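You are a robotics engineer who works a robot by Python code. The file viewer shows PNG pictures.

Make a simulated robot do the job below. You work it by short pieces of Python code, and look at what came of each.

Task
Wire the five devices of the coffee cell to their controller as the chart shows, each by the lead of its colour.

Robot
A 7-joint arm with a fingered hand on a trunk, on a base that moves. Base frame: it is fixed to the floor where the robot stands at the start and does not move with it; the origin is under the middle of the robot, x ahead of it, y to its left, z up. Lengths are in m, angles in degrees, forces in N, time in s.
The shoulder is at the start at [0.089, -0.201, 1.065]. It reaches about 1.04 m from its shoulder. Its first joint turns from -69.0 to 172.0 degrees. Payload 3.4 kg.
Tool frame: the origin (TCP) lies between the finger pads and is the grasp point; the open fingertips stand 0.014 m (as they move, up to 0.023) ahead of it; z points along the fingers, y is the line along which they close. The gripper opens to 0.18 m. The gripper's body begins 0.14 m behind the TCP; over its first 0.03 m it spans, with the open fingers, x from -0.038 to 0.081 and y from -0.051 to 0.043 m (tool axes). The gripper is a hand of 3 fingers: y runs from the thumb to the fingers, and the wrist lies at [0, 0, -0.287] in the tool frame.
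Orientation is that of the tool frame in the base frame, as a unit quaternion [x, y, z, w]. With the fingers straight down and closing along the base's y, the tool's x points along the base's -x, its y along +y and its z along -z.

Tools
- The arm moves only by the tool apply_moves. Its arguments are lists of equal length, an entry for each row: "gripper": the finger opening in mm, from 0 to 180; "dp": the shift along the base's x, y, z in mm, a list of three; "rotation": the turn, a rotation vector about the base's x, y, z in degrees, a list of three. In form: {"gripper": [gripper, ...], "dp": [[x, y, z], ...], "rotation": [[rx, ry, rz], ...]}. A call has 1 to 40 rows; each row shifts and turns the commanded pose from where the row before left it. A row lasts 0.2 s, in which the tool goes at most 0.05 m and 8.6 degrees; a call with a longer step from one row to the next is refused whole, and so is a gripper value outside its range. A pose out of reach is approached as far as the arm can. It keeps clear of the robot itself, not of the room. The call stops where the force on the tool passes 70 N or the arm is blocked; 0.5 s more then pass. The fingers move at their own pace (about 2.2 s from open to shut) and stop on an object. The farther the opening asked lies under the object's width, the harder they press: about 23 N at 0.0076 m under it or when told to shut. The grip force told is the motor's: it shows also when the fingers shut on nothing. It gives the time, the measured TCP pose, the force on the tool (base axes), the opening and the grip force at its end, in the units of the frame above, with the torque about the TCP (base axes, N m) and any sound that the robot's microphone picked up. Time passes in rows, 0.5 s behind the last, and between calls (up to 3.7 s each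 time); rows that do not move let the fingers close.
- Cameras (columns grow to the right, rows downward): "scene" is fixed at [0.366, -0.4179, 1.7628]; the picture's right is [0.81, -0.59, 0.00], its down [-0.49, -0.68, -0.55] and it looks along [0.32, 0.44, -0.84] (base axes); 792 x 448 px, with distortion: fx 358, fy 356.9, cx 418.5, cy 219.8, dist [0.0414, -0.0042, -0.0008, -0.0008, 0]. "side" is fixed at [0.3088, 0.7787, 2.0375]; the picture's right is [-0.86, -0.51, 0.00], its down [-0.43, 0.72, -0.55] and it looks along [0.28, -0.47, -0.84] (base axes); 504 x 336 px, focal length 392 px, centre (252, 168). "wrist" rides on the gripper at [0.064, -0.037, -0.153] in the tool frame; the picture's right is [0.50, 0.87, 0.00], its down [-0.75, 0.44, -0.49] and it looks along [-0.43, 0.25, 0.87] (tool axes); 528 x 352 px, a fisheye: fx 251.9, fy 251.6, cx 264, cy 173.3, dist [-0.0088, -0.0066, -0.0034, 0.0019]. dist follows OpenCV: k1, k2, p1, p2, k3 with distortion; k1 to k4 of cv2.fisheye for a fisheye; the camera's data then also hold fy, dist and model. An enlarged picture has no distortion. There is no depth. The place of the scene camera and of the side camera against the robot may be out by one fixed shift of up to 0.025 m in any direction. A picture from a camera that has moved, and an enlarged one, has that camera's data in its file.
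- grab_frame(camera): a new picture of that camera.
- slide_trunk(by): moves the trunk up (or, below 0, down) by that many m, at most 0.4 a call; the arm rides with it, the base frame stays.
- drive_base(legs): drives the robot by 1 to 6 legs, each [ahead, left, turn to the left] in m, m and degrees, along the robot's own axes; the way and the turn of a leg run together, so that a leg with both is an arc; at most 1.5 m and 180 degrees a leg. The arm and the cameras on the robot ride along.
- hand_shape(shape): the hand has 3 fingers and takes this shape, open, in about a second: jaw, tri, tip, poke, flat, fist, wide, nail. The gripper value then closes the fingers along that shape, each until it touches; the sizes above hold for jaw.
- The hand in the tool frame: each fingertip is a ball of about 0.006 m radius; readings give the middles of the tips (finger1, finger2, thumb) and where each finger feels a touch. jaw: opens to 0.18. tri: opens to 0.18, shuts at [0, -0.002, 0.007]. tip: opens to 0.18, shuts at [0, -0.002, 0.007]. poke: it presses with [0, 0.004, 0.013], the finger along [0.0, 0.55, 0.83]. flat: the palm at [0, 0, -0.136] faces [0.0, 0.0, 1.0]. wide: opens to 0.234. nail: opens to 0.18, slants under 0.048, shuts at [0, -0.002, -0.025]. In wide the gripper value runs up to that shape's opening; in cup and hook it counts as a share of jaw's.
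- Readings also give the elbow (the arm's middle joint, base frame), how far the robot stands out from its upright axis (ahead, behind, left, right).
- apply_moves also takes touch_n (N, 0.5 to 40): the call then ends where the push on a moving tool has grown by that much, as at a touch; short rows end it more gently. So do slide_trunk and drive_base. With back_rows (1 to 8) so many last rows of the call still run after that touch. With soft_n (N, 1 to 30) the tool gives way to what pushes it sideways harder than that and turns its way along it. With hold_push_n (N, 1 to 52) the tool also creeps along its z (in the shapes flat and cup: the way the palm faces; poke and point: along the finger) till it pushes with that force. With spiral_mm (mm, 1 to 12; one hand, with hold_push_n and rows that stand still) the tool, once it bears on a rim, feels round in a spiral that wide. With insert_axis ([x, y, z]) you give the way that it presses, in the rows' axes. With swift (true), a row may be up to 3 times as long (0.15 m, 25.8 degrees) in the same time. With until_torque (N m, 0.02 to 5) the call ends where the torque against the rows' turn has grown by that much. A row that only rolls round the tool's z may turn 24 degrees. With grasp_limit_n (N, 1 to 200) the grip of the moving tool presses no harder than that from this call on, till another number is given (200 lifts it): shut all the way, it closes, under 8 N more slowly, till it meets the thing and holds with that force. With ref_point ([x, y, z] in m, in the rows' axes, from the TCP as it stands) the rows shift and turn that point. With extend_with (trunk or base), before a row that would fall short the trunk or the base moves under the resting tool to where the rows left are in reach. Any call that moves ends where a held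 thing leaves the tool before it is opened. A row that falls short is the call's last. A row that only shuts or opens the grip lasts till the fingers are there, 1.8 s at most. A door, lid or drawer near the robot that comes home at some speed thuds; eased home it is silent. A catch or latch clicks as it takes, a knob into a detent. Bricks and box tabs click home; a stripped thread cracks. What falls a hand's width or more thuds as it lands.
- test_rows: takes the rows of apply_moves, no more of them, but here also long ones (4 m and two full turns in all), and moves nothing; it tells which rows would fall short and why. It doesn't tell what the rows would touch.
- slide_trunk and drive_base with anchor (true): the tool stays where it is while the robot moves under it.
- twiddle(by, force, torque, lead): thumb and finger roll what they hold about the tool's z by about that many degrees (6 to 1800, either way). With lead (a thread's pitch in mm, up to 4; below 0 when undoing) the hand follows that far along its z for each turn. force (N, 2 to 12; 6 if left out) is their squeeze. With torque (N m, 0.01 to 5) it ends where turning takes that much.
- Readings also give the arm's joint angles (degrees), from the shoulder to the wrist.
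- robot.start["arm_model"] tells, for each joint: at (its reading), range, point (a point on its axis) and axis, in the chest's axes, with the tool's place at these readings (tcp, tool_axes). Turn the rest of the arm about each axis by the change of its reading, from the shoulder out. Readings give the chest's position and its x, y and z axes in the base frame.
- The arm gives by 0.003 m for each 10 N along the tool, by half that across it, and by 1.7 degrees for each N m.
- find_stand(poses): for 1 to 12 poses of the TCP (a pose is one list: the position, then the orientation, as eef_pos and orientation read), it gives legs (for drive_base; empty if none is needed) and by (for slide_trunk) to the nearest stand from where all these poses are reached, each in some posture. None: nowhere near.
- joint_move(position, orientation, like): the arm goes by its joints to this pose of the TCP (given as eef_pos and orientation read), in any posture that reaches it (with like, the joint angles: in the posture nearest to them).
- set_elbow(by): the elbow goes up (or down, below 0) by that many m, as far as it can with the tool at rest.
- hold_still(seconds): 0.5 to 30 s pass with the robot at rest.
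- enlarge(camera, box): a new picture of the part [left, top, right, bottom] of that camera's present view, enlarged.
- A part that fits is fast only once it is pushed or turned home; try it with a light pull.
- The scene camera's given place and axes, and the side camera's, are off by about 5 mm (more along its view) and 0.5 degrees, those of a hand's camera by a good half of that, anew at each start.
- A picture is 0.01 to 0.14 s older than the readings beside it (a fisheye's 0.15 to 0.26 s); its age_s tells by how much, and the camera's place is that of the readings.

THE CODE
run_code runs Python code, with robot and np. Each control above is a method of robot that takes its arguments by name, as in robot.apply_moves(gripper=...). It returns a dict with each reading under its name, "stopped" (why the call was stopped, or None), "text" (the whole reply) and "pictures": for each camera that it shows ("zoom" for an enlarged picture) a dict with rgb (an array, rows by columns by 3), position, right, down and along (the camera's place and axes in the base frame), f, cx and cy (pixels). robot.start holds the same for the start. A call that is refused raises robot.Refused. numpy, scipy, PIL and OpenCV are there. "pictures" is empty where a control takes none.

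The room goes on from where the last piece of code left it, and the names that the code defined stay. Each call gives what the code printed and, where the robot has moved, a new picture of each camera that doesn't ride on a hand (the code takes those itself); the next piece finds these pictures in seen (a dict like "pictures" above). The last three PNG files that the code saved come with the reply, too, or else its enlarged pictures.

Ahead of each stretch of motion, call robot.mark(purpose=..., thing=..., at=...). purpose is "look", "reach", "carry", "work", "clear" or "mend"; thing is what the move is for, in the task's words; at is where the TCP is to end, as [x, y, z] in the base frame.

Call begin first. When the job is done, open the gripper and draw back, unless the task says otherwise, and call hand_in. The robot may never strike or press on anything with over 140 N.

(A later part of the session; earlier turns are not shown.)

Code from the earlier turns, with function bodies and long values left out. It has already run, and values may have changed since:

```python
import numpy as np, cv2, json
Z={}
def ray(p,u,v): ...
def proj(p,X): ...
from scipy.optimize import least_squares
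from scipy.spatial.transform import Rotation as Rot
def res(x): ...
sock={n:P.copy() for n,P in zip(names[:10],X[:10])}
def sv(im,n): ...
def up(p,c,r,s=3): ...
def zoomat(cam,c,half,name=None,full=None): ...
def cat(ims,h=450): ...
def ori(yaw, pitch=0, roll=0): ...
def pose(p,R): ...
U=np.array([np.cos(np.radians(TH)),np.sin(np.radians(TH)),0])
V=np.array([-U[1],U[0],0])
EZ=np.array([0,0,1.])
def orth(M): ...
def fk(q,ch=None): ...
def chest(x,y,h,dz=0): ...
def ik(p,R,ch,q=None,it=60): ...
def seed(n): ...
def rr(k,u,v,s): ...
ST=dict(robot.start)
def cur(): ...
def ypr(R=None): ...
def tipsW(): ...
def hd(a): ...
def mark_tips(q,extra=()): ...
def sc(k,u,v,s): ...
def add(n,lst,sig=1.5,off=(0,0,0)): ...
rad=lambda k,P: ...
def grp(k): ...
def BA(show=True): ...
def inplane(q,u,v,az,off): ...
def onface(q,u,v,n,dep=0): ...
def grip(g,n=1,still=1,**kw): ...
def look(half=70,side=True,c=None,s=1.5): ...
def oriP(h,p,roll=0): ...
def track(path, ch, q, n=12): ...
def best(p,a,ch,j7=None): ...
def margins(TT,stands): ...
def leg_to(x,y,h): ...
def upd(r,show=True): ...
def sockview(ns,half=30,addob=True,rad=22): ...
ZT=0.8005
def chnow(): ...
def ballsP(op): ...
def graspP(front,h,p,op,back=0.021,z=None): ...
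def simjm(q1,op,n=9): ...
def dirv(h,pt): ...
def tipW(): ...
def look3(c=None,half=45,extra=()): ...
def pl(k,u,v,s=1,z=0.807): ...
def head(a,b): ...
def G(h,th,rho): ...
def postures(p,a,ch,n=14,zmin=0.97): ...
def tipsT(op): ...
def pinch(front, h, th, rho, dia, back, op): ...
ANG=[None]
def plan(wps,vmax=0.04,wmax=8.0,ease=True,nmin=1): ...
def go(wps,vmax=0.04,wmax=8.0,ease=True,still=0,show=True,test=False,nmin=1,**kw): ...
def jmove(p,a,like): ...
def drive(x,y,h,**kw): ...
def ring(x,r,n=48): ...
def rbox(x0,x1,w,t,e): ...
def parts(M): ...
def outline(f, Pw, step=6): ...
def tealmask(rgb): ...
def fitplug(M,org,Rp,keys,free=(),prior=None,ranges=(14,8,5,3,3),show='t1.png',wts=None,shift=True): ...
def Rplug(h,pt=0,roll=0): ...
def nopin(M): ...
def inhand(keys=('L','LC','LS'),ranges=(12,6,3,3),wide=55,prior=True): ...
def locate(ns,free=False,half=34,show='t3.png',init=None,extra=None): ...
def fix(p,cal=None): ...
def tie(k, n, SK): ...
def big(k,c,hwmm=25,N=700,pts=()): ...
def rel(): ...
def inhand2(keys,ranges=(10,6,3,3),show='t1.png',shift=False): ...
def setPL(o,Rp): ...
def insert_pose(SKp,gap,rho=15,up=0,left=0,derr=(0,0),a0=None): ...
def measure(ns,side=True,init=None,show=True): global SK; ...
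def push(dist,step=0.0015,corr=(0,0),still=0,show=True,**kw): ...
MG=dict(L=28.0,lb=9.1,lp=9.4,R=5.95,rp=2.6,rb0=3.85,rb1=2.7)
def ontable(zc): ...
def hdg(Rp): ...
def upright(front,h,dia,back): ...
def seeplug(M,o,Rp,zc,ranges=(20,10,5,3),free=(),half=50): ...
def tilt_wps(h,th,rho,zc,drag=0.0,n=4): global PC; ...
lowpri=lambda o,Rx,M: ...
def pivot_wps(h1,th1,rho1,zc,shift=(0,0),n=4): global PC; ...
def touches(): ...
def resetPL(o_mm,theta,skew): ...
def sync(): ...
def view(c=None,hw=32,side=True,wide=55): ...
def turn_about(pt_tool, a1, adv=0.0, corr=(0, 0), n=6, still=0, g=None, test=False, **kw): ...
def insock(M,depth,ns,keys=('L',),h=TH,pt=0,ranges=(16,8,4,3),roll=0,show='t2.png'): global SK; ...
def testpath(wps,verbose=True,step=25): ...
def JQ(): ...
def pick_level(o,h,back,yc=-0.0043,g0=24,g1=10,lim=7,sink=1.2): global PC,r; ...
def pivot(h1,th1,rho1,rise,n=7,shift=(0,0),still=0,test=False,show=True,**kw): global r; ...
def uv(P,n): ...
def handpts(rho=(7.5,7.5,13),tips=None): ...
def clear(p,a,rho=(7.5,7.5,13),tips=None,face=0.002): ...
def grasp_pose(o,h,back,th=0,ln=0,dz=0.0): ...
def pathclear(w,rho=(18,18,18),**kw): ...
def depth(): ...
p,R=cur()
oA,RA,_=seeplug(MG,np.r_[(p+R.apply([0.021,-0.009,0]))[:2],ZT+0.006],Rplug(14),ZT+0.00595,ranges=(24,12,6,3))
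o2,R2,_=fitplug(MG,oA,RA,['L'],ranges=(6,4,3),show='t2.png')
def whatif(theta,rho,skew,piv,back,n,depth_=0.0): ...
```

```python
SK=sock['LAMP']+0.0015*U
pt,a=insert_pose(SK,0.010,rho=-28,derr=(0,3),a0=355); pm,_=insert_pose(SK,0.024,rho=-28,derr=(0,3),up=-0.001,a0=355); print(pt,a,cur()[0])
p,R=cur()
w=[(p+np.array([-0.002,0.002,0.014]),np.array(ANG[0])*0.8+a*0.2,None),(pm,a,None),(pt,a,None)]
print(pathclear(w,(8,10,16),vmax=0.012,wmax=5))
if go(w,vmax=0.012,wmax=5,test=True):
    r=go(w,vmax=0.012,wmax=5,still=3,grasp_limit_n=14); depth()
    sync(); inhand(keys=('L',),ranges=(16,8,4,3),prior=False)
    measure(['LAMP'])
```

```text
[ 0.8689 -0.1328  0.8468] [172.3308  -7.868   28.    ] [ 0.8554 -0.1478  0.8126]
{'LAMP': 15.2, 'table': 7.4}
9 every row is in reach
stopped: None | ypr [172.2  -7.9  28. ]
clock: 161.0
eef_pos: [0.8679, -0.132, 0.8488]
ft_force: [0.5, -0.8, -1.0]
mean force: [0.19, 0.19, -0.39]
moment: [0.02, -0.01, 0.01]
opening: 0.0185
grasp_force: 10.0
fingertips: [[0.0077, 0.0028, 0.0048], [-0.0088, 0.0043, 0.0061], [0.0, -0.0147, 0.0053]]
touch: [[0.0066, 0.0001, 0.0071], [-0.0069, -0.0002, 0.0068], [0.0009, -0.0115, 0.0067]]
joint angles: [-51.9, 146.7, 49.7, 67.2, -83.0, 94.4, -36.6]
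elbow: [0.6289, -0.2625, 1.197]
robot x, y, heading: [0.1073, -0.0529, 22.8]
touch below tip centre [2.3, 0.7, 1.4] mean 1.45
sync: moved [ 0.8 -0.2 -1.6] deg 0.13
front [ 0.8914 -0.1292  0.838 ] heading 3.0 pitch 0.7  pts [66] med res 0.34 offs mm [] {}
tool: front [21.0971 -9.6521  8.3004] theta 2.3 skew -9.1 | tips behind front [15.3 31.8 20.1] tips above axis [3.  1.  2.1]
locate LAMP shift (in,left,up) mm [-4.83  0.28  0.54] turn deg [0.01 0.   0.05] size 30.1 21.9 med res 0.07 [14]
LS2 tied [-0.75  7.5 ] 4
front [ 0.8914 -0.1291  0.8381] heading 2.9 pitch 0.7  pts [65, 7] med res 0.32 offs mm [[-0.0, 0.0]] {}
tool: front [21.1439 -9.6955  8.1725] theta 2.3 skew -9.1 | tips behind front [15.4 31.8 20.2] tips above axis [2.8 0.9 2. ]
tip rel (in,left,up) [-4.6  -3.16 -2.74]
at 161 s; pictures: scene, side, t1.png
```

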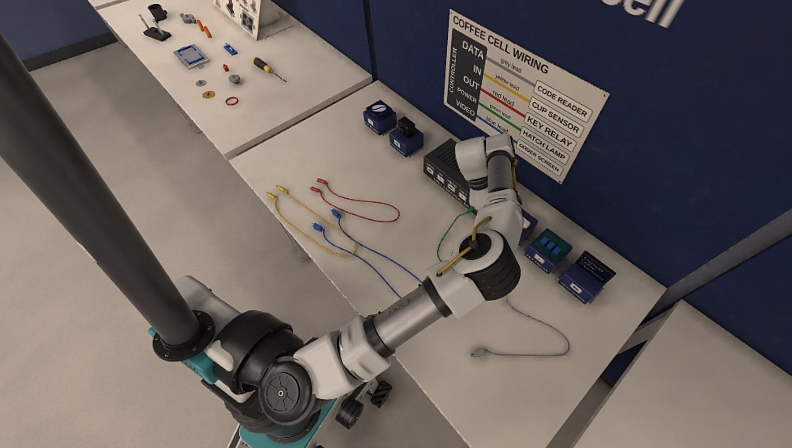

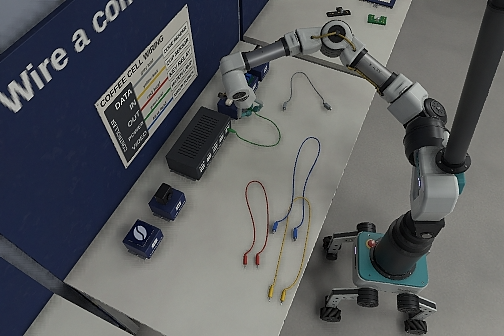

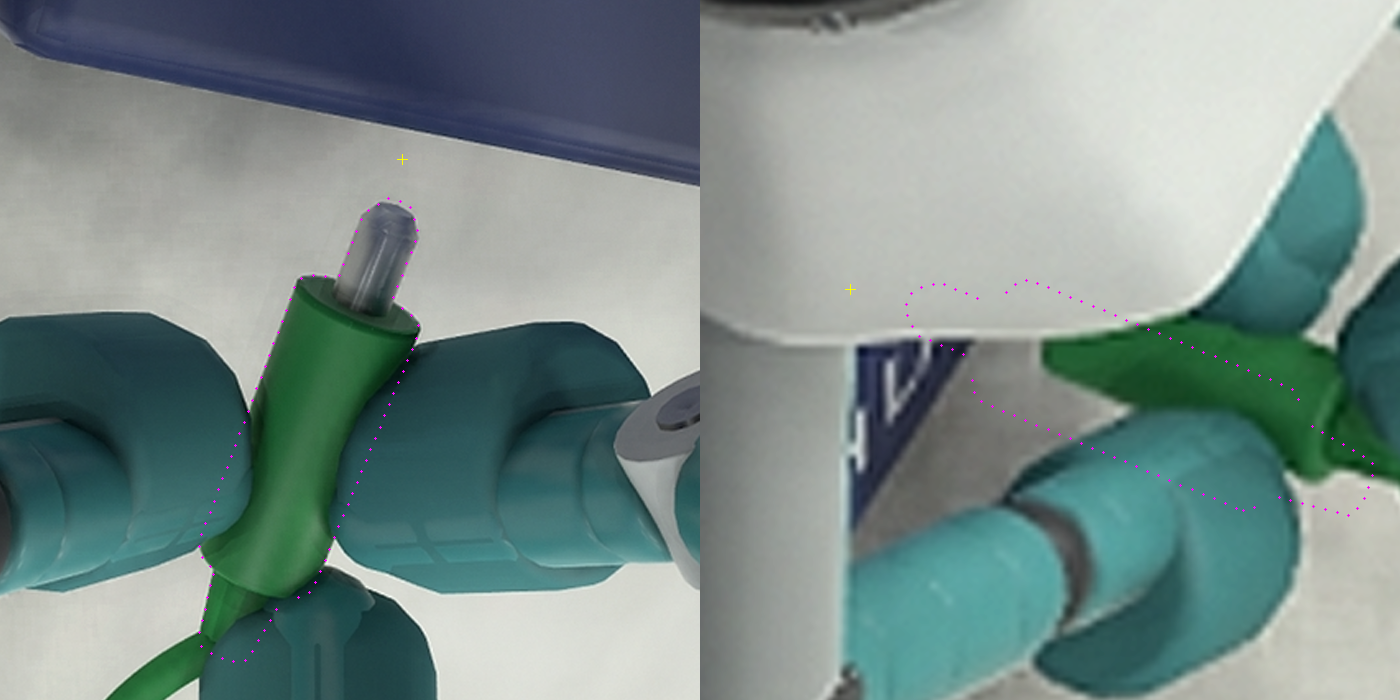

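```python
Z['WG']=robot.grab_frame(camera='wrist')['pictures']['wrist']
sv(cv2.resize(Z['WG']['rgb'],None,fx=2.4,fy=2.4,interpolation=cv2.INTER_CUBIC),'t1.png')
sv(cv2.resize(Z['WF']['rgb'][:200,60:480],None,fx=3.2,fy=3.2,interpolation=cv2.INTER_CUBIC),'t2.png')
print(uv(fix(Z['WG'])['position'],'LAMP'),uv(fix(Z['WF'])['position'],'LAMP'))
Z['LC']=zoomat('scene',sock['LAMP'],30); sv(Z['LC']['rgb'],'t3.png')
```

```text
[ 28.3  92.9 130.9] [-41.   83.7 156.4]
at 161 s; pictures: t1.png, t2.png, t3.png
```

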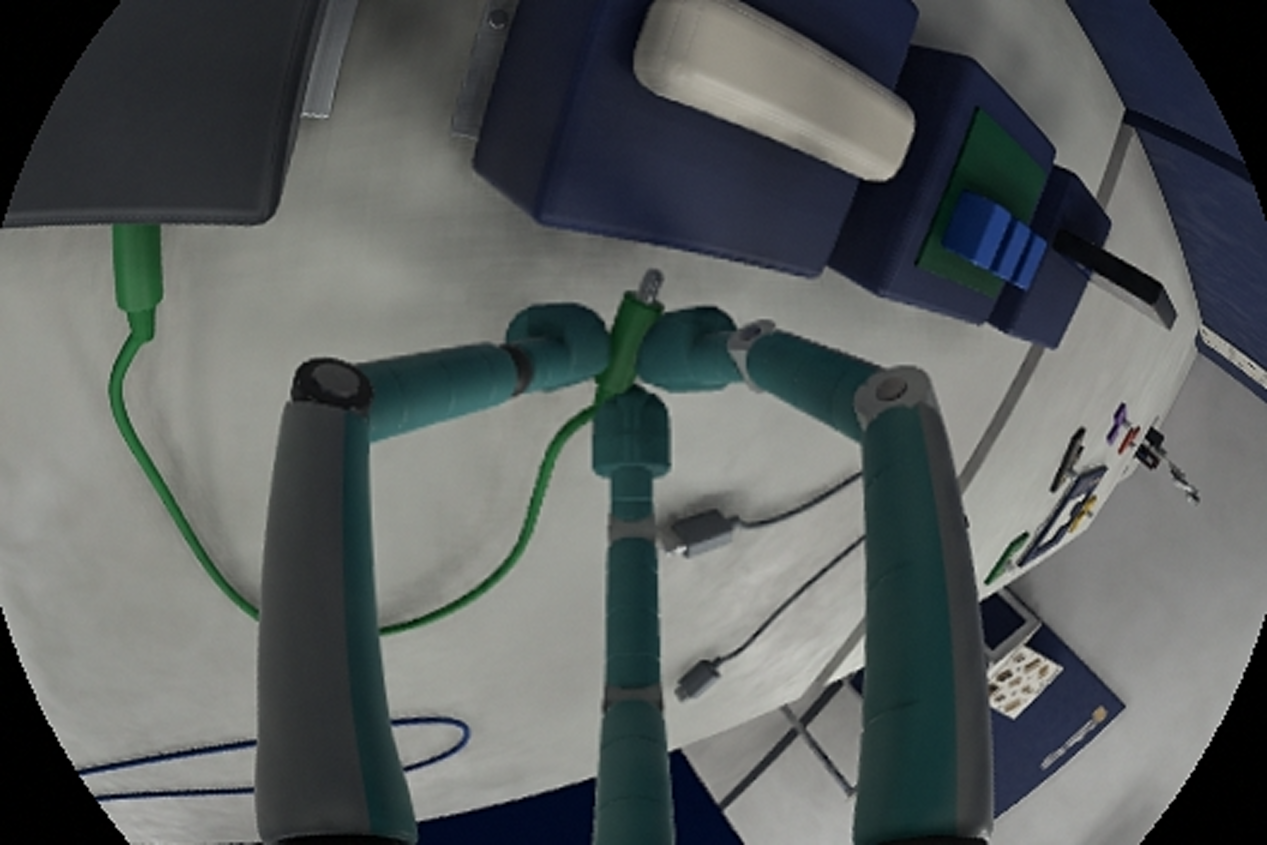

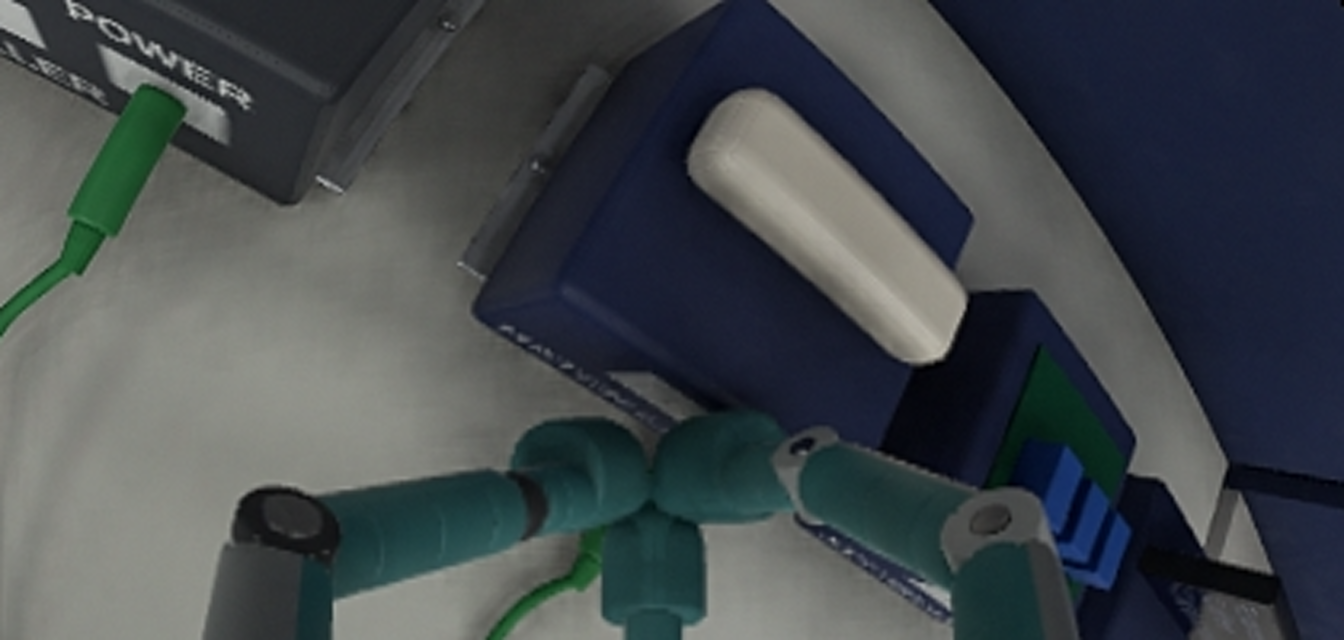

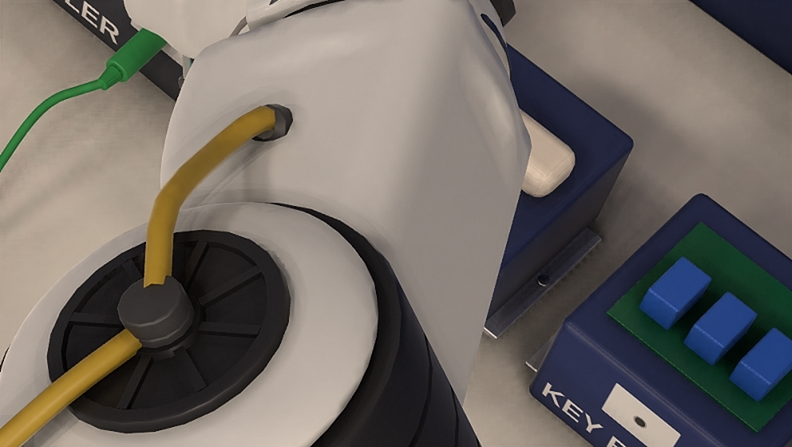

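```python
BM=np.array([U,V,EZ])   # rows
def W_(x): return sock['LAMP']+np.asarray(x,float)@BM/1000
# sharp pieces of the present view
for nm,box in dict(G1=[180,0,300,120],G2=[280,0,400,125],G3=[360,20,480,150],G4=[60,0,180,120]).items():
    Z[nm]=robot.enlarge(camera='wrist',box=box)['pictures']['zoom']
sv(np.hstack([Z[k]['rgb'][:528,:528] if Z[k]['rgb'].shape[0]>=528 else cv2.resize(Z[k]['rgb'],(528,528)) for k in ('G4','G1')]),'t1.png')
sv(np.hstack([cv2.resize(Z[k]['rgb'],(528,528)) for k in ('G2','G3')]),'t2.png')
print([Z[k]['rgb'].shape for k in ('G1','G2','G3','G4')])
```

```text
[(528, 528, 3), (528, 528, 3), (528, 528, 3), (528, 528, 3)]
at 161 s; pictures: t1.png, t2.png
```

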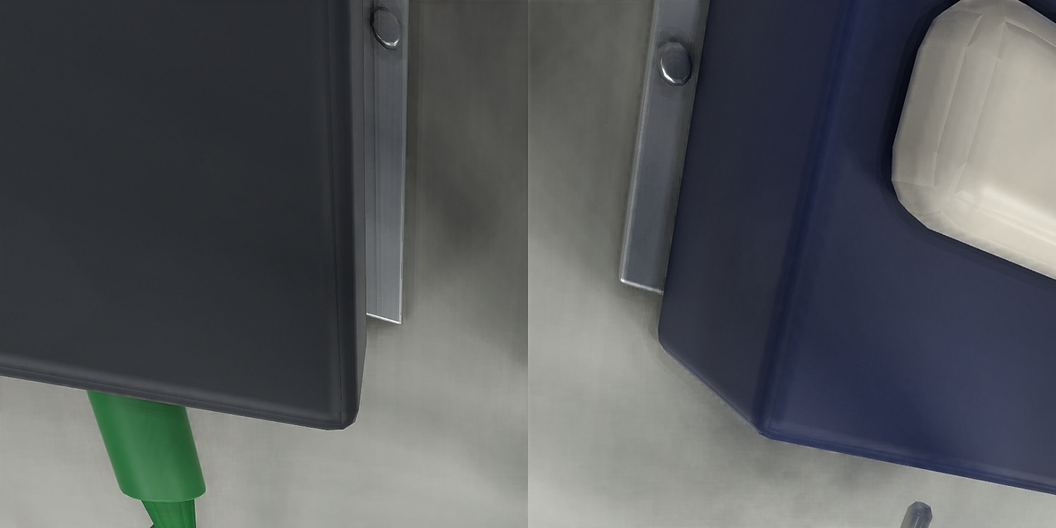

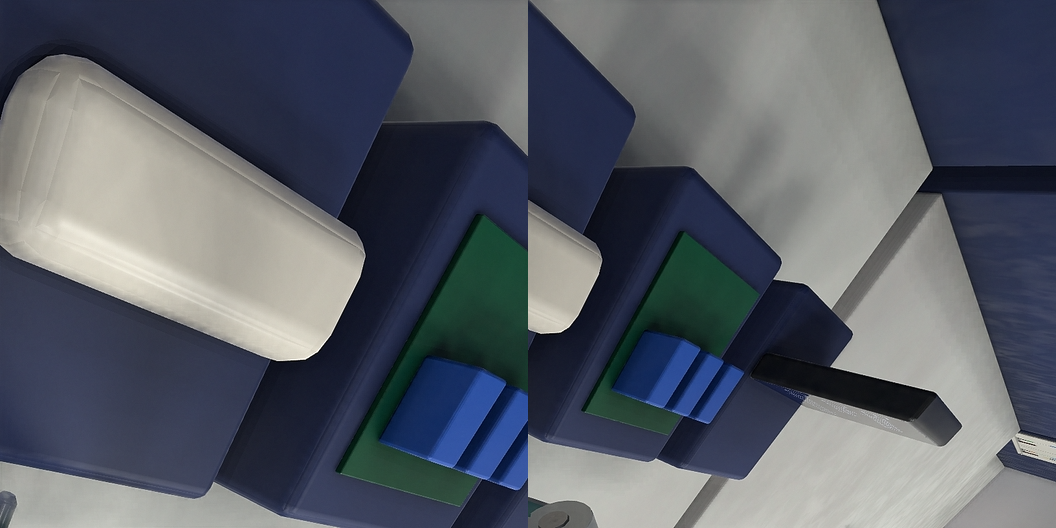

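```python
def samp(g,xy): return cv2.remap(g,xy[...,0].astype(np.float32),xy[...,1].astype(np.float32),cv2.INTER_LINEAR,borderMode=cv2.BORDER_REPLICATE)
PAR0=dict(uf=1.7,hw=42.5,wt=20.,du=70.,rc=2.5,vr=-120.5,ur=0.,vc=101.,wc=40.,uc=0.,vp=129.8,up=0.)
def seg(P,box,name,s):
    rc=P['rc']
    if box=='P' or box=='Q':   # plates
        c=np.array([P['up'],P['vp'],0]) if box=='P' else np.zeros(3); a,b=15.05,10.95
        A,B,n={'l':([0,a,-b],[0,a,b],[0,1,0]),'r':([0,-a,-b],[0,-a,b],[0,-1,0]),'t':([0,a,b],[0,-a,b],[0,0,1]),'b':([0,a,-b],[0,-a,-b],[0,0,-1])}[name]
        return c+np.outer(1-s,A)+np.outer(s,B),np.array(B,float)-A,np.array(n,float),0
    if box=='C': u0,u1,vl,vr,w1=P['uf']+P['uc']+rc,P['uf']+100,P['vc']+120,P['vc']+rc,P['wc']-rc
    else:
        dv,du=(0,0) if box=='L' else (P['vr'],P['ur']); u0,u1,vl,vr,w1=P['uf']+du+rc,P['uf']+du+P['du']-rc,dv+P['hw']-rc,dv-P['hw']+rc,P['wt']-rc
    w0=-40+rc
    A,B,n={'ft':([u0,vl,w1],[u0,vr,w1],[-1,0,1]),'fb':([u0,vl,w0],[u0,vr,w0],[-1,0,-1]),'fl':([u0,vl,w0],[u0,vl,w1],[-1,1,0]),'fr':([u0,vr,w0],[u0,vr,w1],[-1,-1,0]),'lb':([u0,vl,w0],[u1,vl,w0],[0,1,-1]),'rb':([u0,vr,w0],[u1,vr,w0],[0,-1,-1]),
           'rt':([u0,vr,w1],[u1,vr,w1],[0,-1,1]),'bt':([u1,vl,w1],[u1,vr,w1],[1,0,1]),'bl':([u1,vl,w0],[u1,vl,w1],[1,1,0])}[name]
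    return np.outer(1-s,A)+np.outer(s,B),np.array(B,float)-A,np.array(n,float),rc
def silh(P,cam,e):
    X,d,n,rc=seg(P,e[1],e[2],np.linspace(e[3],e[4],14)); d=d/np.linalg.norm(d); m=np.cross(X-cam,d); m/=np.linalg.norm(m,axis=1)[:,None]; m*=np.sign(m@n)[:,None]
    return X+rc*m,m,d
def edgefit(E,cams,P,free,prior_cam,ranges=(4,2,1.2,1.0)):
    P=dict(P); grp=sorted(set(cams.values())); X={g:np.zeros(6) for g in grp}; P0=dict(P); F={k:fix(Z[k]) for k in cams}
    def camf(k,x):
        f=dict(F[k]); Rr=Rot.from_rotvec(np.radians(x[3:])); f['position']=f['position']+x[:3]@BM/1000
        for a in ('right','down','along'): f[a]=Rr.apply(f[a])
        return f
    loc=lambda f:BM@(f['position']-sock['LAMP'])*1000
    for rg in ranges:
        D=[]
        for e in E:
            k=e[0]; f=camf(k,X[cams[k]]); S,m,d=silh(P,loc(f),e); uv0=proj(f,W_(S)); st=proj(f,W_(S+m*1.0))-uv0; ts=np.linspace(-rg,rg,41)
            im=cv2.GaussianBlur(Z[k]['rgb'].astype(np.float32),(0,0),0.6 if k.startswith('W') else 1.0); xy=uv0[:,None]+ts[None,:,None]*st[:,None]
            pr=samp(im,xy); gr=np.linalg.norm(np.gradient(pr,axis=1),axis=2); gr=cv2.GaussianBlur(gr,(0,0),sigmaX=1.0,sigmaY=0.01); mx=gr.argmax(1); H,Wd=im.shape[:2]
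            ok=(mx>0)&(mx<40)&(uv0[:,0]>3)&(uv0[:,0]<Wd-3)&(uv0[:,1]>3)&(uv0[:,1]<H-3); uvs=xy[np.arange(len(mx)),mx]
            D.append((e,ok,uvs,np.array([ray(F[k],*u)[1] for u in uvs])))
        def unpack(x):
            Q=dict(P); Q.update(dict(zip(free,x[:len(free)]))); return Q,{g:x[len(free)+6*i:len(free)+6*i+6] for i,g in enumerate(grp)}
        def res(x):
            Q,XX=unpack(x); out=[]
            for e,ok,uvs,rays in D:
                xx=XX[cams[e[0]]]; c=BM@(F[e[0]]['position']-sock['LAMP'])*1000+xx[:3]; S,m,d=silh(Q,c,e); rr=Rot.from_rotvec(np.radians(xx[3:])).apply(rays)@BM.T
                out.append(((rr*m).sum(1))[ok]/(0.0012 if e[0].startswith('W') else 0.0007))
            out.append([(Q[a]-P0[a])/free[a]*2 for a in free])
            for g in grp: out.append((XX[g]-prior_cam[g][0])/prior_cam[g][1]*2)
            return np.concatenate(out)
        s=least_squares(res,np.r_[[P[a] for a in free],np.concatenate([X[g] for g in grp])],loss='soft_l1'); P,X=unpack(s.x)
    cov=np.linalg.inv(s.jac.T@s.jac); print({a:round(float(P[a]),2) for a in free}); print({g:X[g].round(2) for g in grp},'sd',np.sqrt(np.diag(cov))[len(free):].round(2)*2,'med res',np.median(np.abs(s.fun)).round(2))
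    ims={}
    for e,ok,uvs,rays in D:
        k=e[0]; sc=2.5 if k.startswith('W') else 1; f=camf(k,X[cams[k]]); im=ims.setdefault(k,cv2.resize(Z[k]['rgb'],None,fx=sc,fy=sc,interpolation=cv2.INTER_CUBIC))
        for u,u2,o_ in zip(proj(f,W_(silh(P,loc(f),e)[0])),uvs,ok):
            cv2.circle(im,tuple(np.round((u+.5)*sc-.5).astype(int).tolist()),2,(255,0,255),-1)
            if o_: cv2.circle(im,tuple(np.round((u2+.5)*sc-.5).astype(int).tolist()),1,(255,255,0),-1)
    return P,X,ims
E=[('WF','L','fb',0.05,0.35),('WF','L','lb',0.02,0.1),('WF','L','bl',0.25,0.9),('WF','L','bt',0.2,0.95),('WF','L','rt',0.8,0.97),('WF','R','bt',0.05,0.95),('WF','R','bl',0.6,0.95),('WF','C','fb',0.55,0.97),('WF','C','rb',0.01,0.07),
   ('WF','P','l',0.1,0.9),('WF','P','t',0.1,0.9),('WF','P','r',0.1,0.9),('WF','Q','l',0.1,0.9),('WF','Q','b',0.05,0.4),('WF','Q','t',0.05,0.3),
   ('G1','L','ft',0.03,0.5),('G1','L','fl',0.06,0.94),('G1','L','lb',0.02,0.1),('G2','L','ft',0.4,0.97),('G2','L','rt',0.8,0.97),('G2','L','rt',0.03,0.3),('G2','L','bt',0.8,0.97),('G2','R','fl',0.5,0.95),('G3','R','ft',0.05,0.9),('G3','R','bt',0.05,0.95),('G3','R','bl',0.6,0.95),('G4','C','ft',0.68,0.97),('G4','C','fr',0.1,0.9)]
cams=dict(WF='F',G1='G',G2='G',G3='G',G4='G')
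PF,XF,ims=edgefit(E,cams,PAR0,dict(uf=1,hw=4,wt=3,du=8,rc=1,vr=0.5,ur=0.7,vc=4,wc=3,uc=0.7,vp=0.5,up=0.7),dict(F=(np.array([-0.38,1.57,-0.7,0,0,0]),np.array([.4,.4,.4,.15,.15,.15])),G=(np.array([-1.2,0.65,0.15,0,0,0]),np.array([3,3,3,.15,.15,.15]))))
sv(ims['WF'][:560],'t1.png'); sv(np.vstack([np.hstack([ims['G4'],ims['G1']]),np.hstack([ims['G2'],ims['G3']])]),'t2.png')
```

```text
{'uf': -0.89, 'hw': 44.5, 'wt': 19.58, 'du': 71.0, 'rc': 1.19, 'vr': -120.4, 'ur': -0.32, 'vc': 94.54, 'wc': 37.86, 'uc': 0.09, 'vp': 127.97, 'up': -0.29}
{'F': array([-0.36,  1.51, -0.63, -0.37,  0.05, -0.02]), 'G': array([-2.18,  2.34, -4.69, -1.55,  0.03,  0.22])} sd [0.32 0.4  0.4  0.14 0.12 0.1  0.46 0.62 0.8  0.24 0.14 0.1 ] med res 0.7
at 161 s; pictures: t1.png, t2.png
```

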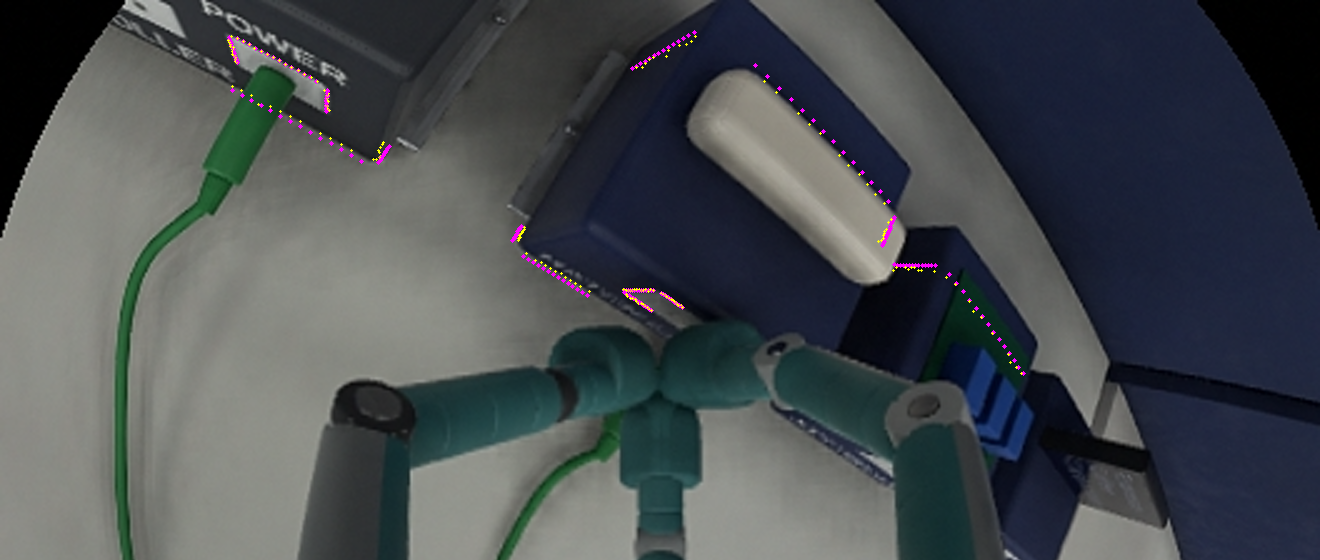

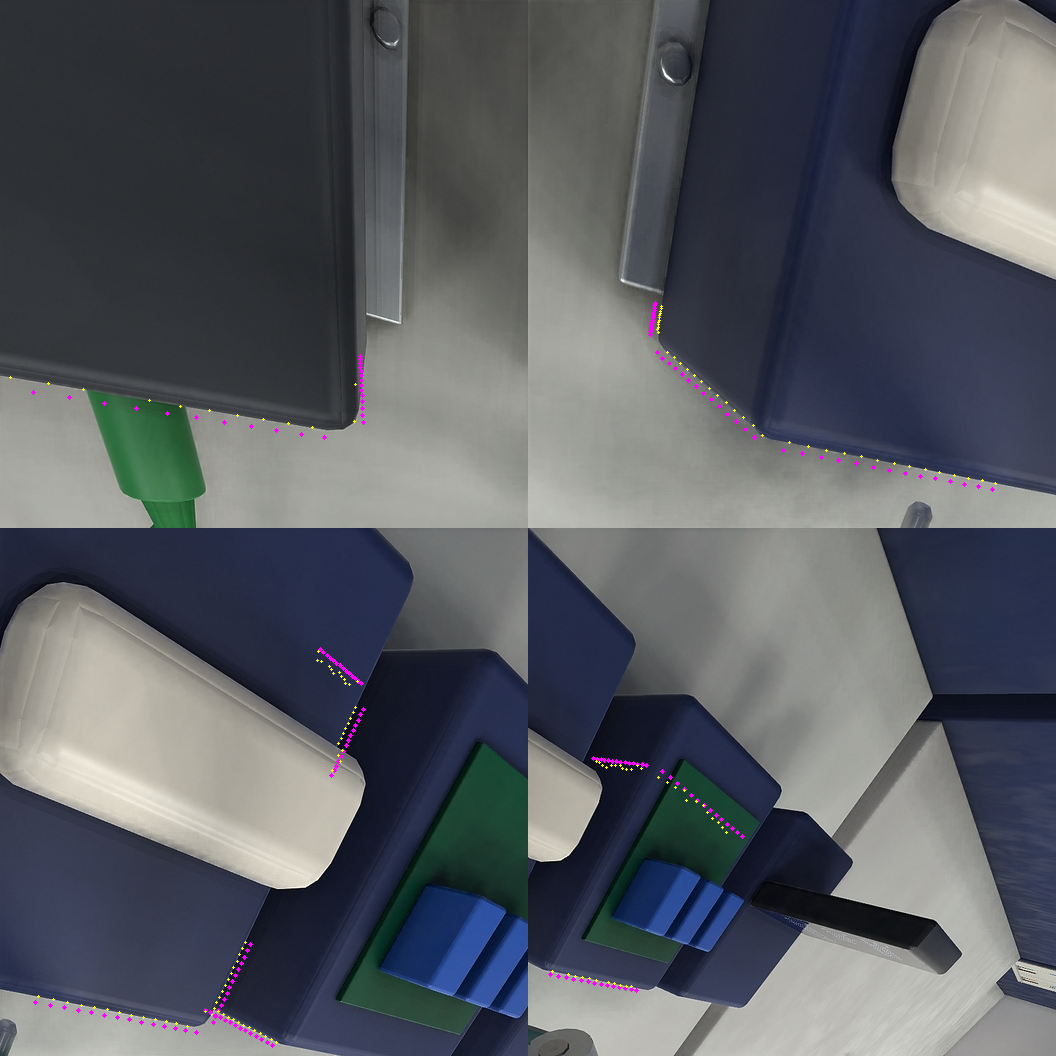

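```python
def silh(P,cam,e):
    X,d,n,rc=seg(P,e[1],e[2],np.linspace(e[3],e[4],14)); d=d/np.linalg.norm(d); m=np.cross(X-cam,d); m/=np.linalg.norm(m,axis=1)[:,None]; m*=np.sign(m@n)[:,None]
    S=X+rc*m; m2=np.cross(S-cam,d); m2/=np.linalg.norm(m2,axis=1)[:,None]; m2*=np.sign(m2@n)[:,None]
    return S,m2,d
print(uv(pl('WF',60+975/3.2,213/3.2,1,sock['LAMP'][2]+0.0195),'LAMP'))
PAR0.update(du=100,hw=44,vc=95.5,wc=39,uf=1.0,vp=129.5)
E=[('WF','L','fb',0.05,0.35),('WF','L','lb',0.02,0.07),('WF','L','bl',0.1,0.9),('WF','L','bt',0.2,0.95),('WF','L','rt',0.85,0.97),('WF','R','bt',0.05,0.95),('WF','R','bl',0.6,0.95),('WF','C','fb',0.8,0.97),('WF','C','rb',0.01,0.06),
   ('WF','P','l',0.1,0.9),('WF','P','t',0.1,0.9),('WF','P','r',0.1,0.9),('WF','Q','l',0.1,0.9),('WF','Q','b',0.05,0.4),('WF','Q','t',0.05,0.3),
   ('G1','L','ft',0.03,0.5),('G1','L','fl',0.06,0.94),('G1','L','lb',0.015,0.07),('G2','L','ft',0.4,0.97),('G2','L','rt',0.82,0.97),('G2','L','rt',0.03,0.3),('G2','L','bt',0.85,0.97),('G2','R','fl',0.5,0.95),('G3','R','ft',0.05,0.9),('G3','R','bt',0.05,0.95),('G3','R','bl',0.6,0.95),('G4','C','ft',0.78,0.97),('G4','C','fr',0.1,0.9)]
PF,XF,ims=edgefit(E,cams,PAR0,dict(uf=1.5,hw=4,wt=3,du=8,rc=1,vr=0.5,ur=0.7,vc=4,wc=3,uc=0.7,vp=0.7,up=0.7),dict(F=(np.array([-0.38,1.57,-0.7,0,0,0]),np.array([.4,.4,.4,.15,.15,.15])),G=(np.array([-1.2,0.65,0.15,0,0,0]),np.array([3,3,3,.15,.15,.15]))),ranges=(5,3,2,1.2,1.0))
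sv(ims['WF'][:560],'t1.png'); sv(np.vstack([np.hstack([ims['G4'],ims['G1']]),np.hstack([ims['G2'],ims['G3']])]),'t2.png')
```

```text
[ 89.3 -43.8  19.5]
{'uf': 0.6, 'hw': 43.55, 'wt': 20.7, 'du': 92.53, 'rc': 2.57, 'vr': -115.04, 'ur': 0.39, 'vc': 93.86, 'wc': 42.78, 'uc': 0.5, 'vp': 128.01, 'up': 0.6}
{'F': array([-0.23,  0.83, -0.54, -0.01, -0.07, -0.41]), 'G': array([-2.01, -1.51, -0.5 ,  0.02, -0.22,  0.05])} sd [0.42 0.64 0.54 0.14 0.14 0.14 0.42 0.48 0.66 0.1  0.12 0.08] med res 0.55
at 161 s; pictures: t1.png, t2.png
```

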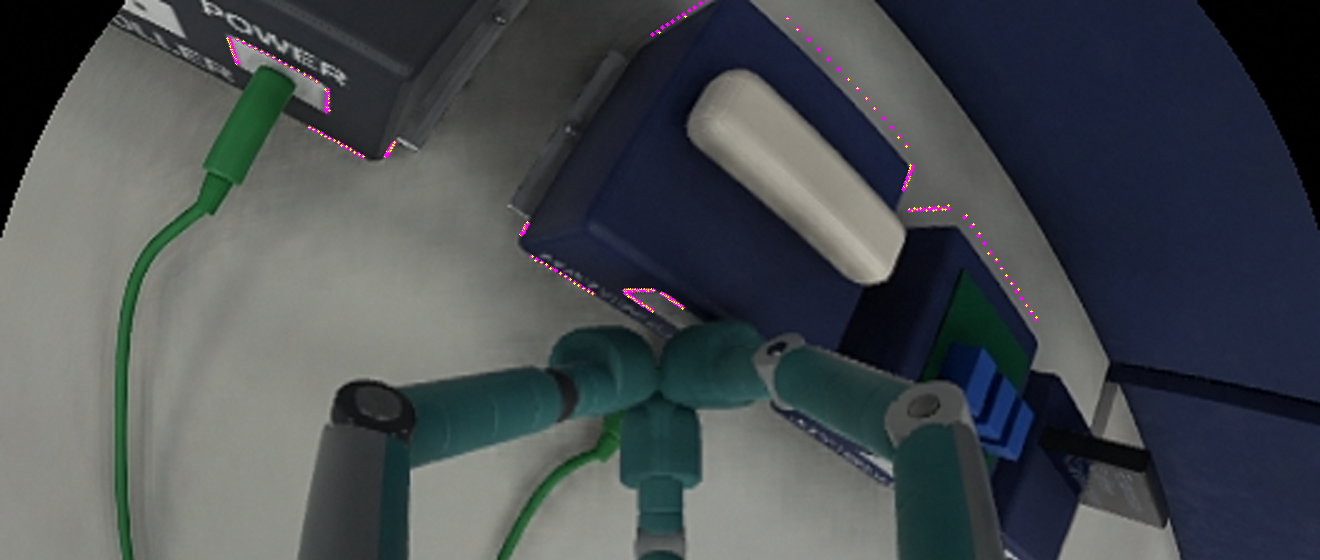

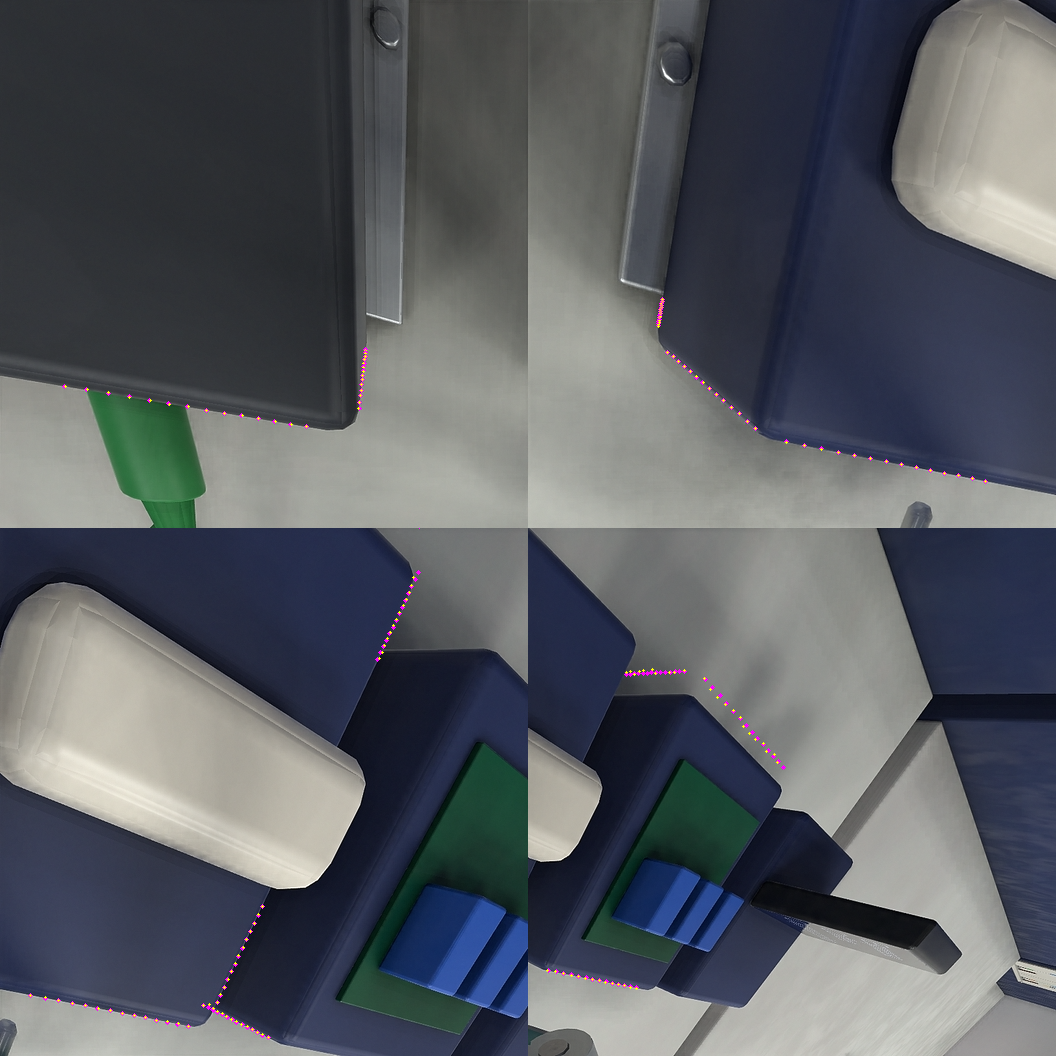

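```python
_seg=seg
def seg(P,box,name,s):
    if box=='R': P=dict(P,hw=P['hwR'],du=P['duR'],wt=P['wtR'])
    return _seg(P,box,name,s)
PAR0.update(du=88,hw=43.5,vc=94.5,wc=40,uf=0.8,vp=129.3,hwR=47,duR=84,wtR=20,vr=-120.5)
PF,XF,ims=edgefit(E,cams,PAR0,dict(uf=1.5,hw=4,wt=3,du=8,rc=1,vr=0.5,ur=0.7,vc=4,wc=3,uc=0.7,vp=0.7,up=0.7,hwR=6,duR=8,wtR=3),dict(F=(np.array([-0.38,1.57,-0.7,0,0,0]),np.array([.4,.4,.4,.15,.15,.15])),G=(np.array([-1.2,0.65,0.15,0,0,0]),np.array([3,3,3,.15,.15,.15]))),ranges=(6,4,3,2,1.2,1.0))
sv(ims['WF'][:560],'t1.png'); sv(np.vstack([np.hstack([ims['G4'],ims['G1']]),np.hstack([ims['G2'],ims['G3']])]),'t2.png')
def tiprel(x):
    c=fix(Z['G1'])['position']; t=c+x[:3]@BM/1000+Rot.from_rotvec(np.radians(x[3:])).apply(tipW()-c); return uv(t,'LAMP')
inhand(keys=('L',),ranges=(6,4,3),prior=False); print(tiprel(XF['G']),uv(tipW(),'LAMP'))
```

```text
{'uf': 0.08, 'hw': 44.09, 'wt': 20.24, 'du': 88.47, 'rc': 3.86, 'vr': -120.51, 'ur': -0.17, 'vc': 93.76, 'wc': 40.18, 'uc': 0.15, 'vp': 127.94, 'up': -0.08, 'hwR': 45.73, 'duR': 88.8, 'wtR': 19.94}
{'F': array([-0.36,  0.64, -0.66, -0.02,  0.03, -0.08]), 'G': array([-1.87, -1.66, -1.22,  0.04, -0.09, -0.09])} sd [0.32 0.6  0.4  0.14 0.1  0.1  0.38 0.4  0.52 0.1  0.12 0.08] med res 0.37
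front [ 0.8914 -0.1292  0.8379] heading 3.0 pitch 0.7  pts [65] med res 0.30 offs mm [] {}
tool: front [21.0916 -9.6959  8.3501] theta 2.2 skew -9.1 | tips behind front [15.3 31.8 20.1] tips above axis [3.  1.1 2.2]
[-11.3  -4.5  -3.7] [-9.5 -2.9 -2.4]
at 161 s; pictures: t2.png, t1.png
```

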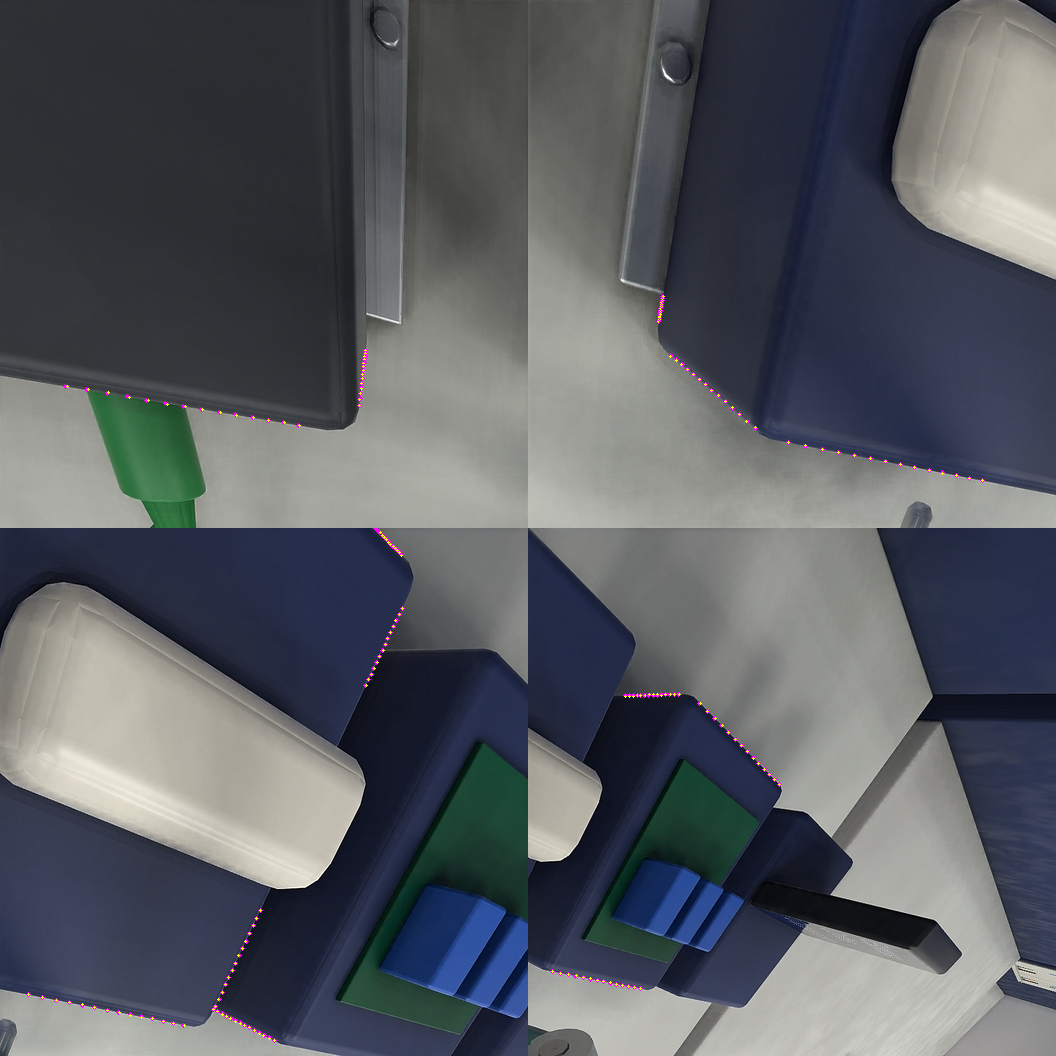

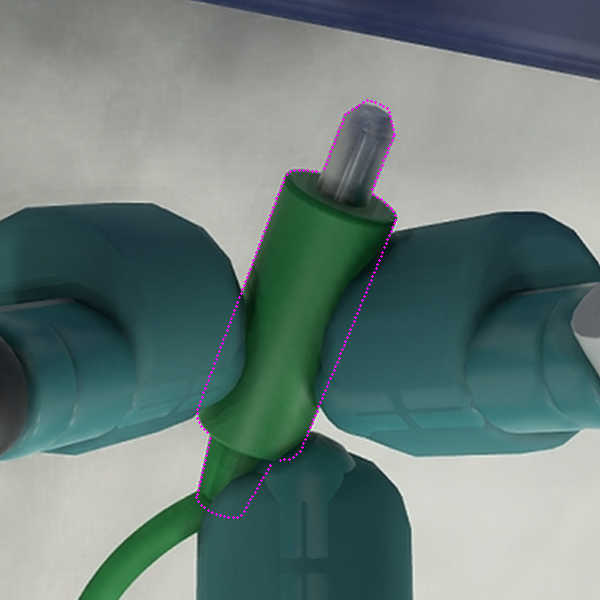

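```python
P2=dict(PF,hw=45,du=90,wt=20,wc=40,hwR=45,duR=90,wtR=20,vp=130,vc=95,vr=-120,rc=4,uf=0,ur=0,uc=0,up=0)
pc=dict(F=(np.array([-0.38,1.57,-0.7,0,0,0]),np.array([2,2,2,.2,.2,.2])),G=(np.array([-1.2,0.65,0.15,0,0,0]),np.array([4,4,4,.2,.2,.2])))
Pa,Xa,ims=edgefit(E,cams,P2,dict(rc=1,uf=0.5),pc,ranges=(4,3,2,1.2,1.0)); print(tiprel(Xa['G']))
Pb,Xb,_=edgefit(E,cams,P2,dict(rc=1,uf=0.5,hw=1,du=1.5,wt=0.5,vc=1,hwR=1,duR=1.5,wtR=.5,wc=.5),pc,ranges=(4,3,2,1.2,1.0)); print(tiprel(Xb['G']))
EG=[e for e in E if e[0]!='WF']; cg={k:'G' for k in ('G1','G2','G3','G4')}
Pc,Xc,_=edgefit(EG,cg,P2,dict(rc=1),pc,ranges=(4,3,2,1.2,1.0)); print(tiprel(Xc['G']))
Pd,Xd,_=edgefit(EG,cg,P2,dict(rc=1,hw=1,du=1.5,wt=0.5,vc=1,hwR=1,duR=1.5,wtR=.5,wc=.5),pc,ranges=(4,3,2,1.2,1.0)); print(tiprel(Xd['G']))
```

```text
{'rc': 4.37, 'uf': -0.11}
{'F': array([-0.72,  1.08,  1.37,  0.17,  0.13,  0.  ]), 'G': array([-1.59, -0.38,  0.07,  0.03, -0.05, -0.05])} sd [0.56 0.66 0.46 0.18 0.22 0.08 0.28 0.18 0.22 0.08 0.1  0.02] med res 0.46
[-11.   -3.2  -2.4]
{'rc': 4.17, 'uf': -0.06, 'hw': 44.93, 'du': 90.0, 'wt': 20.42, 'vc': 95.12, 'hwR': 44.44, 'duR': 90.03, 'wtR': 20.48, 'wc': 40.32}
{'F': array([-0.96,  1.61,  1.84,  0.05,  0.07, -0.05]), 'G': array([-1.62, -0.2 ,  0.54,  0.  , -0.09, -0.05])} sd [0.5  0.56 0.54 0.16 0.18 0.06 0.34 0.32 0.5  0.1  0.12 0.06] med res 0.42
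[-11.   -3.1  -1.9]
{'rc': 4.37}
{'G': array([-1.47, -0.38,  0.07,  0.03, -0.05, -0.05])} sd [0.2  0.18 0.22 0.08 0.1  0.02] med res 0.37
[-10.9  -3.2  -2.4]
{'rc': 4.79, 'hw': 45.08, 'du': 90.03, 'wt': 19.97, 'vc': 94.76, 'hwR': 45.09, 'duR': 89.9, 'wtR': 20.23, 'wc': 40.01}
{'G': array([-1.55, -0.54, -0.28,  0.04, -0.1 , -0.06])} sd [0.4  0.64 0.84 0.12 0.12 0.06] med res 0.36
[-10.9  -3.4  -2.7]
at 161 s; pictures: none, as the robot has not moved
```

```python
robot.mark(purpose="work",thing="green plug into HATCH LAMP",at=(cur()[0]+0.0204*U+0.0032*V+0.0024*EZ).tolist())
r=push(0.0095,step=0.0024,corr=(3.2,2.4),still=3); depth()
def boxmeasure():
    global SK
    sync()
    for nm,box in dict(G1=[180,0,300,130],G2=[280,0,400,135],G3=[360,20,480,160],G4=[60,0,180,130]).items(): Z[nm]=robot.enlarge(camera='wrist',box=box)['pictures']['zoom']
    Pc,Xc,ims=edgefit(EG,cg,dict(P2,rc=4.37),dict(rc=0.3),pc,ranges=(5,3,2,1.2,1.0))
    sv(np.vstack([np.hstack([cv2.resize(ims[k],(528,528)) for k in ks]) for ks in (('G4','G1'),('G2','G3'))]),'t2.png')
    inhand(keys=('L',),ranges=(12,6,4,3),prior=False,wide=46); t=tiprel(Xc['G']); print('tip rel',t); SK=tipW()-t@BM/1000
boxmeasure()
```

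```text
stopped: None | ypr [172.1  -7.8  28.1]
clock: 162.5
eef_pos: [0.8776, -0.1272, 0.8493]
ft_force: [-0.6, -0.4, -0.8]
mean force: [0.27, 0.31, -0.05]
moment: [0.0, -0.01, 0.01]
opening: 0.0185
grasp_force: 10.0
fingertips: [[0.0077, 0.0028, 0.0048], [-0.0088, 0.0043, 0.0061], [0.0, -0.0147, 0.0053]]
touch: [[0.0055, 0.0003, 0.006], [-0.0065, -0.0002, 0.0072], [0.0011, -0.0114, 0.0076]]
joint angles: [-54.3, 146.5, 54.8, 64.6, -86.3, 97.1, -37.8]
elbow: [0.6274, -0.2546, 1.1849]
robot x, y, heading: [0.1073, -0.0529, 22.8]
F(in,left,up) [ 0.3  0.3 -0. ]
tip rel (in,left,up) [ 4.69  0.63 -0.92]
touch below tip centre [1.2, 1.1, 2.3] mean 1.72
sync: moved [-0.2 -1.7 -0.1] deg 0.31
{'rc': 3.85}
{'G': array([-1.92,  1.39,  2.18,  0.09, -0.03,  0.03])} sd [0.24 0.22 0.28 0.08 0.1  0.02] med res 0.42
front [ 0.9002 -0.126   0.84  ] heading 2.0 pitch -0.4  pts [67] med res 0.22 offs mm [] {}
tool: front [21.2194 -9.609   8.3273] theta 3.7 skew -8.9 | tips behind front [15.5 31.9 20.3] tips above axis [2.6 0.3 1.6]
tip rel [-2.2  0.7  1.5]
at 163 s; pictures: scene, side, t2.png, t1.png
```

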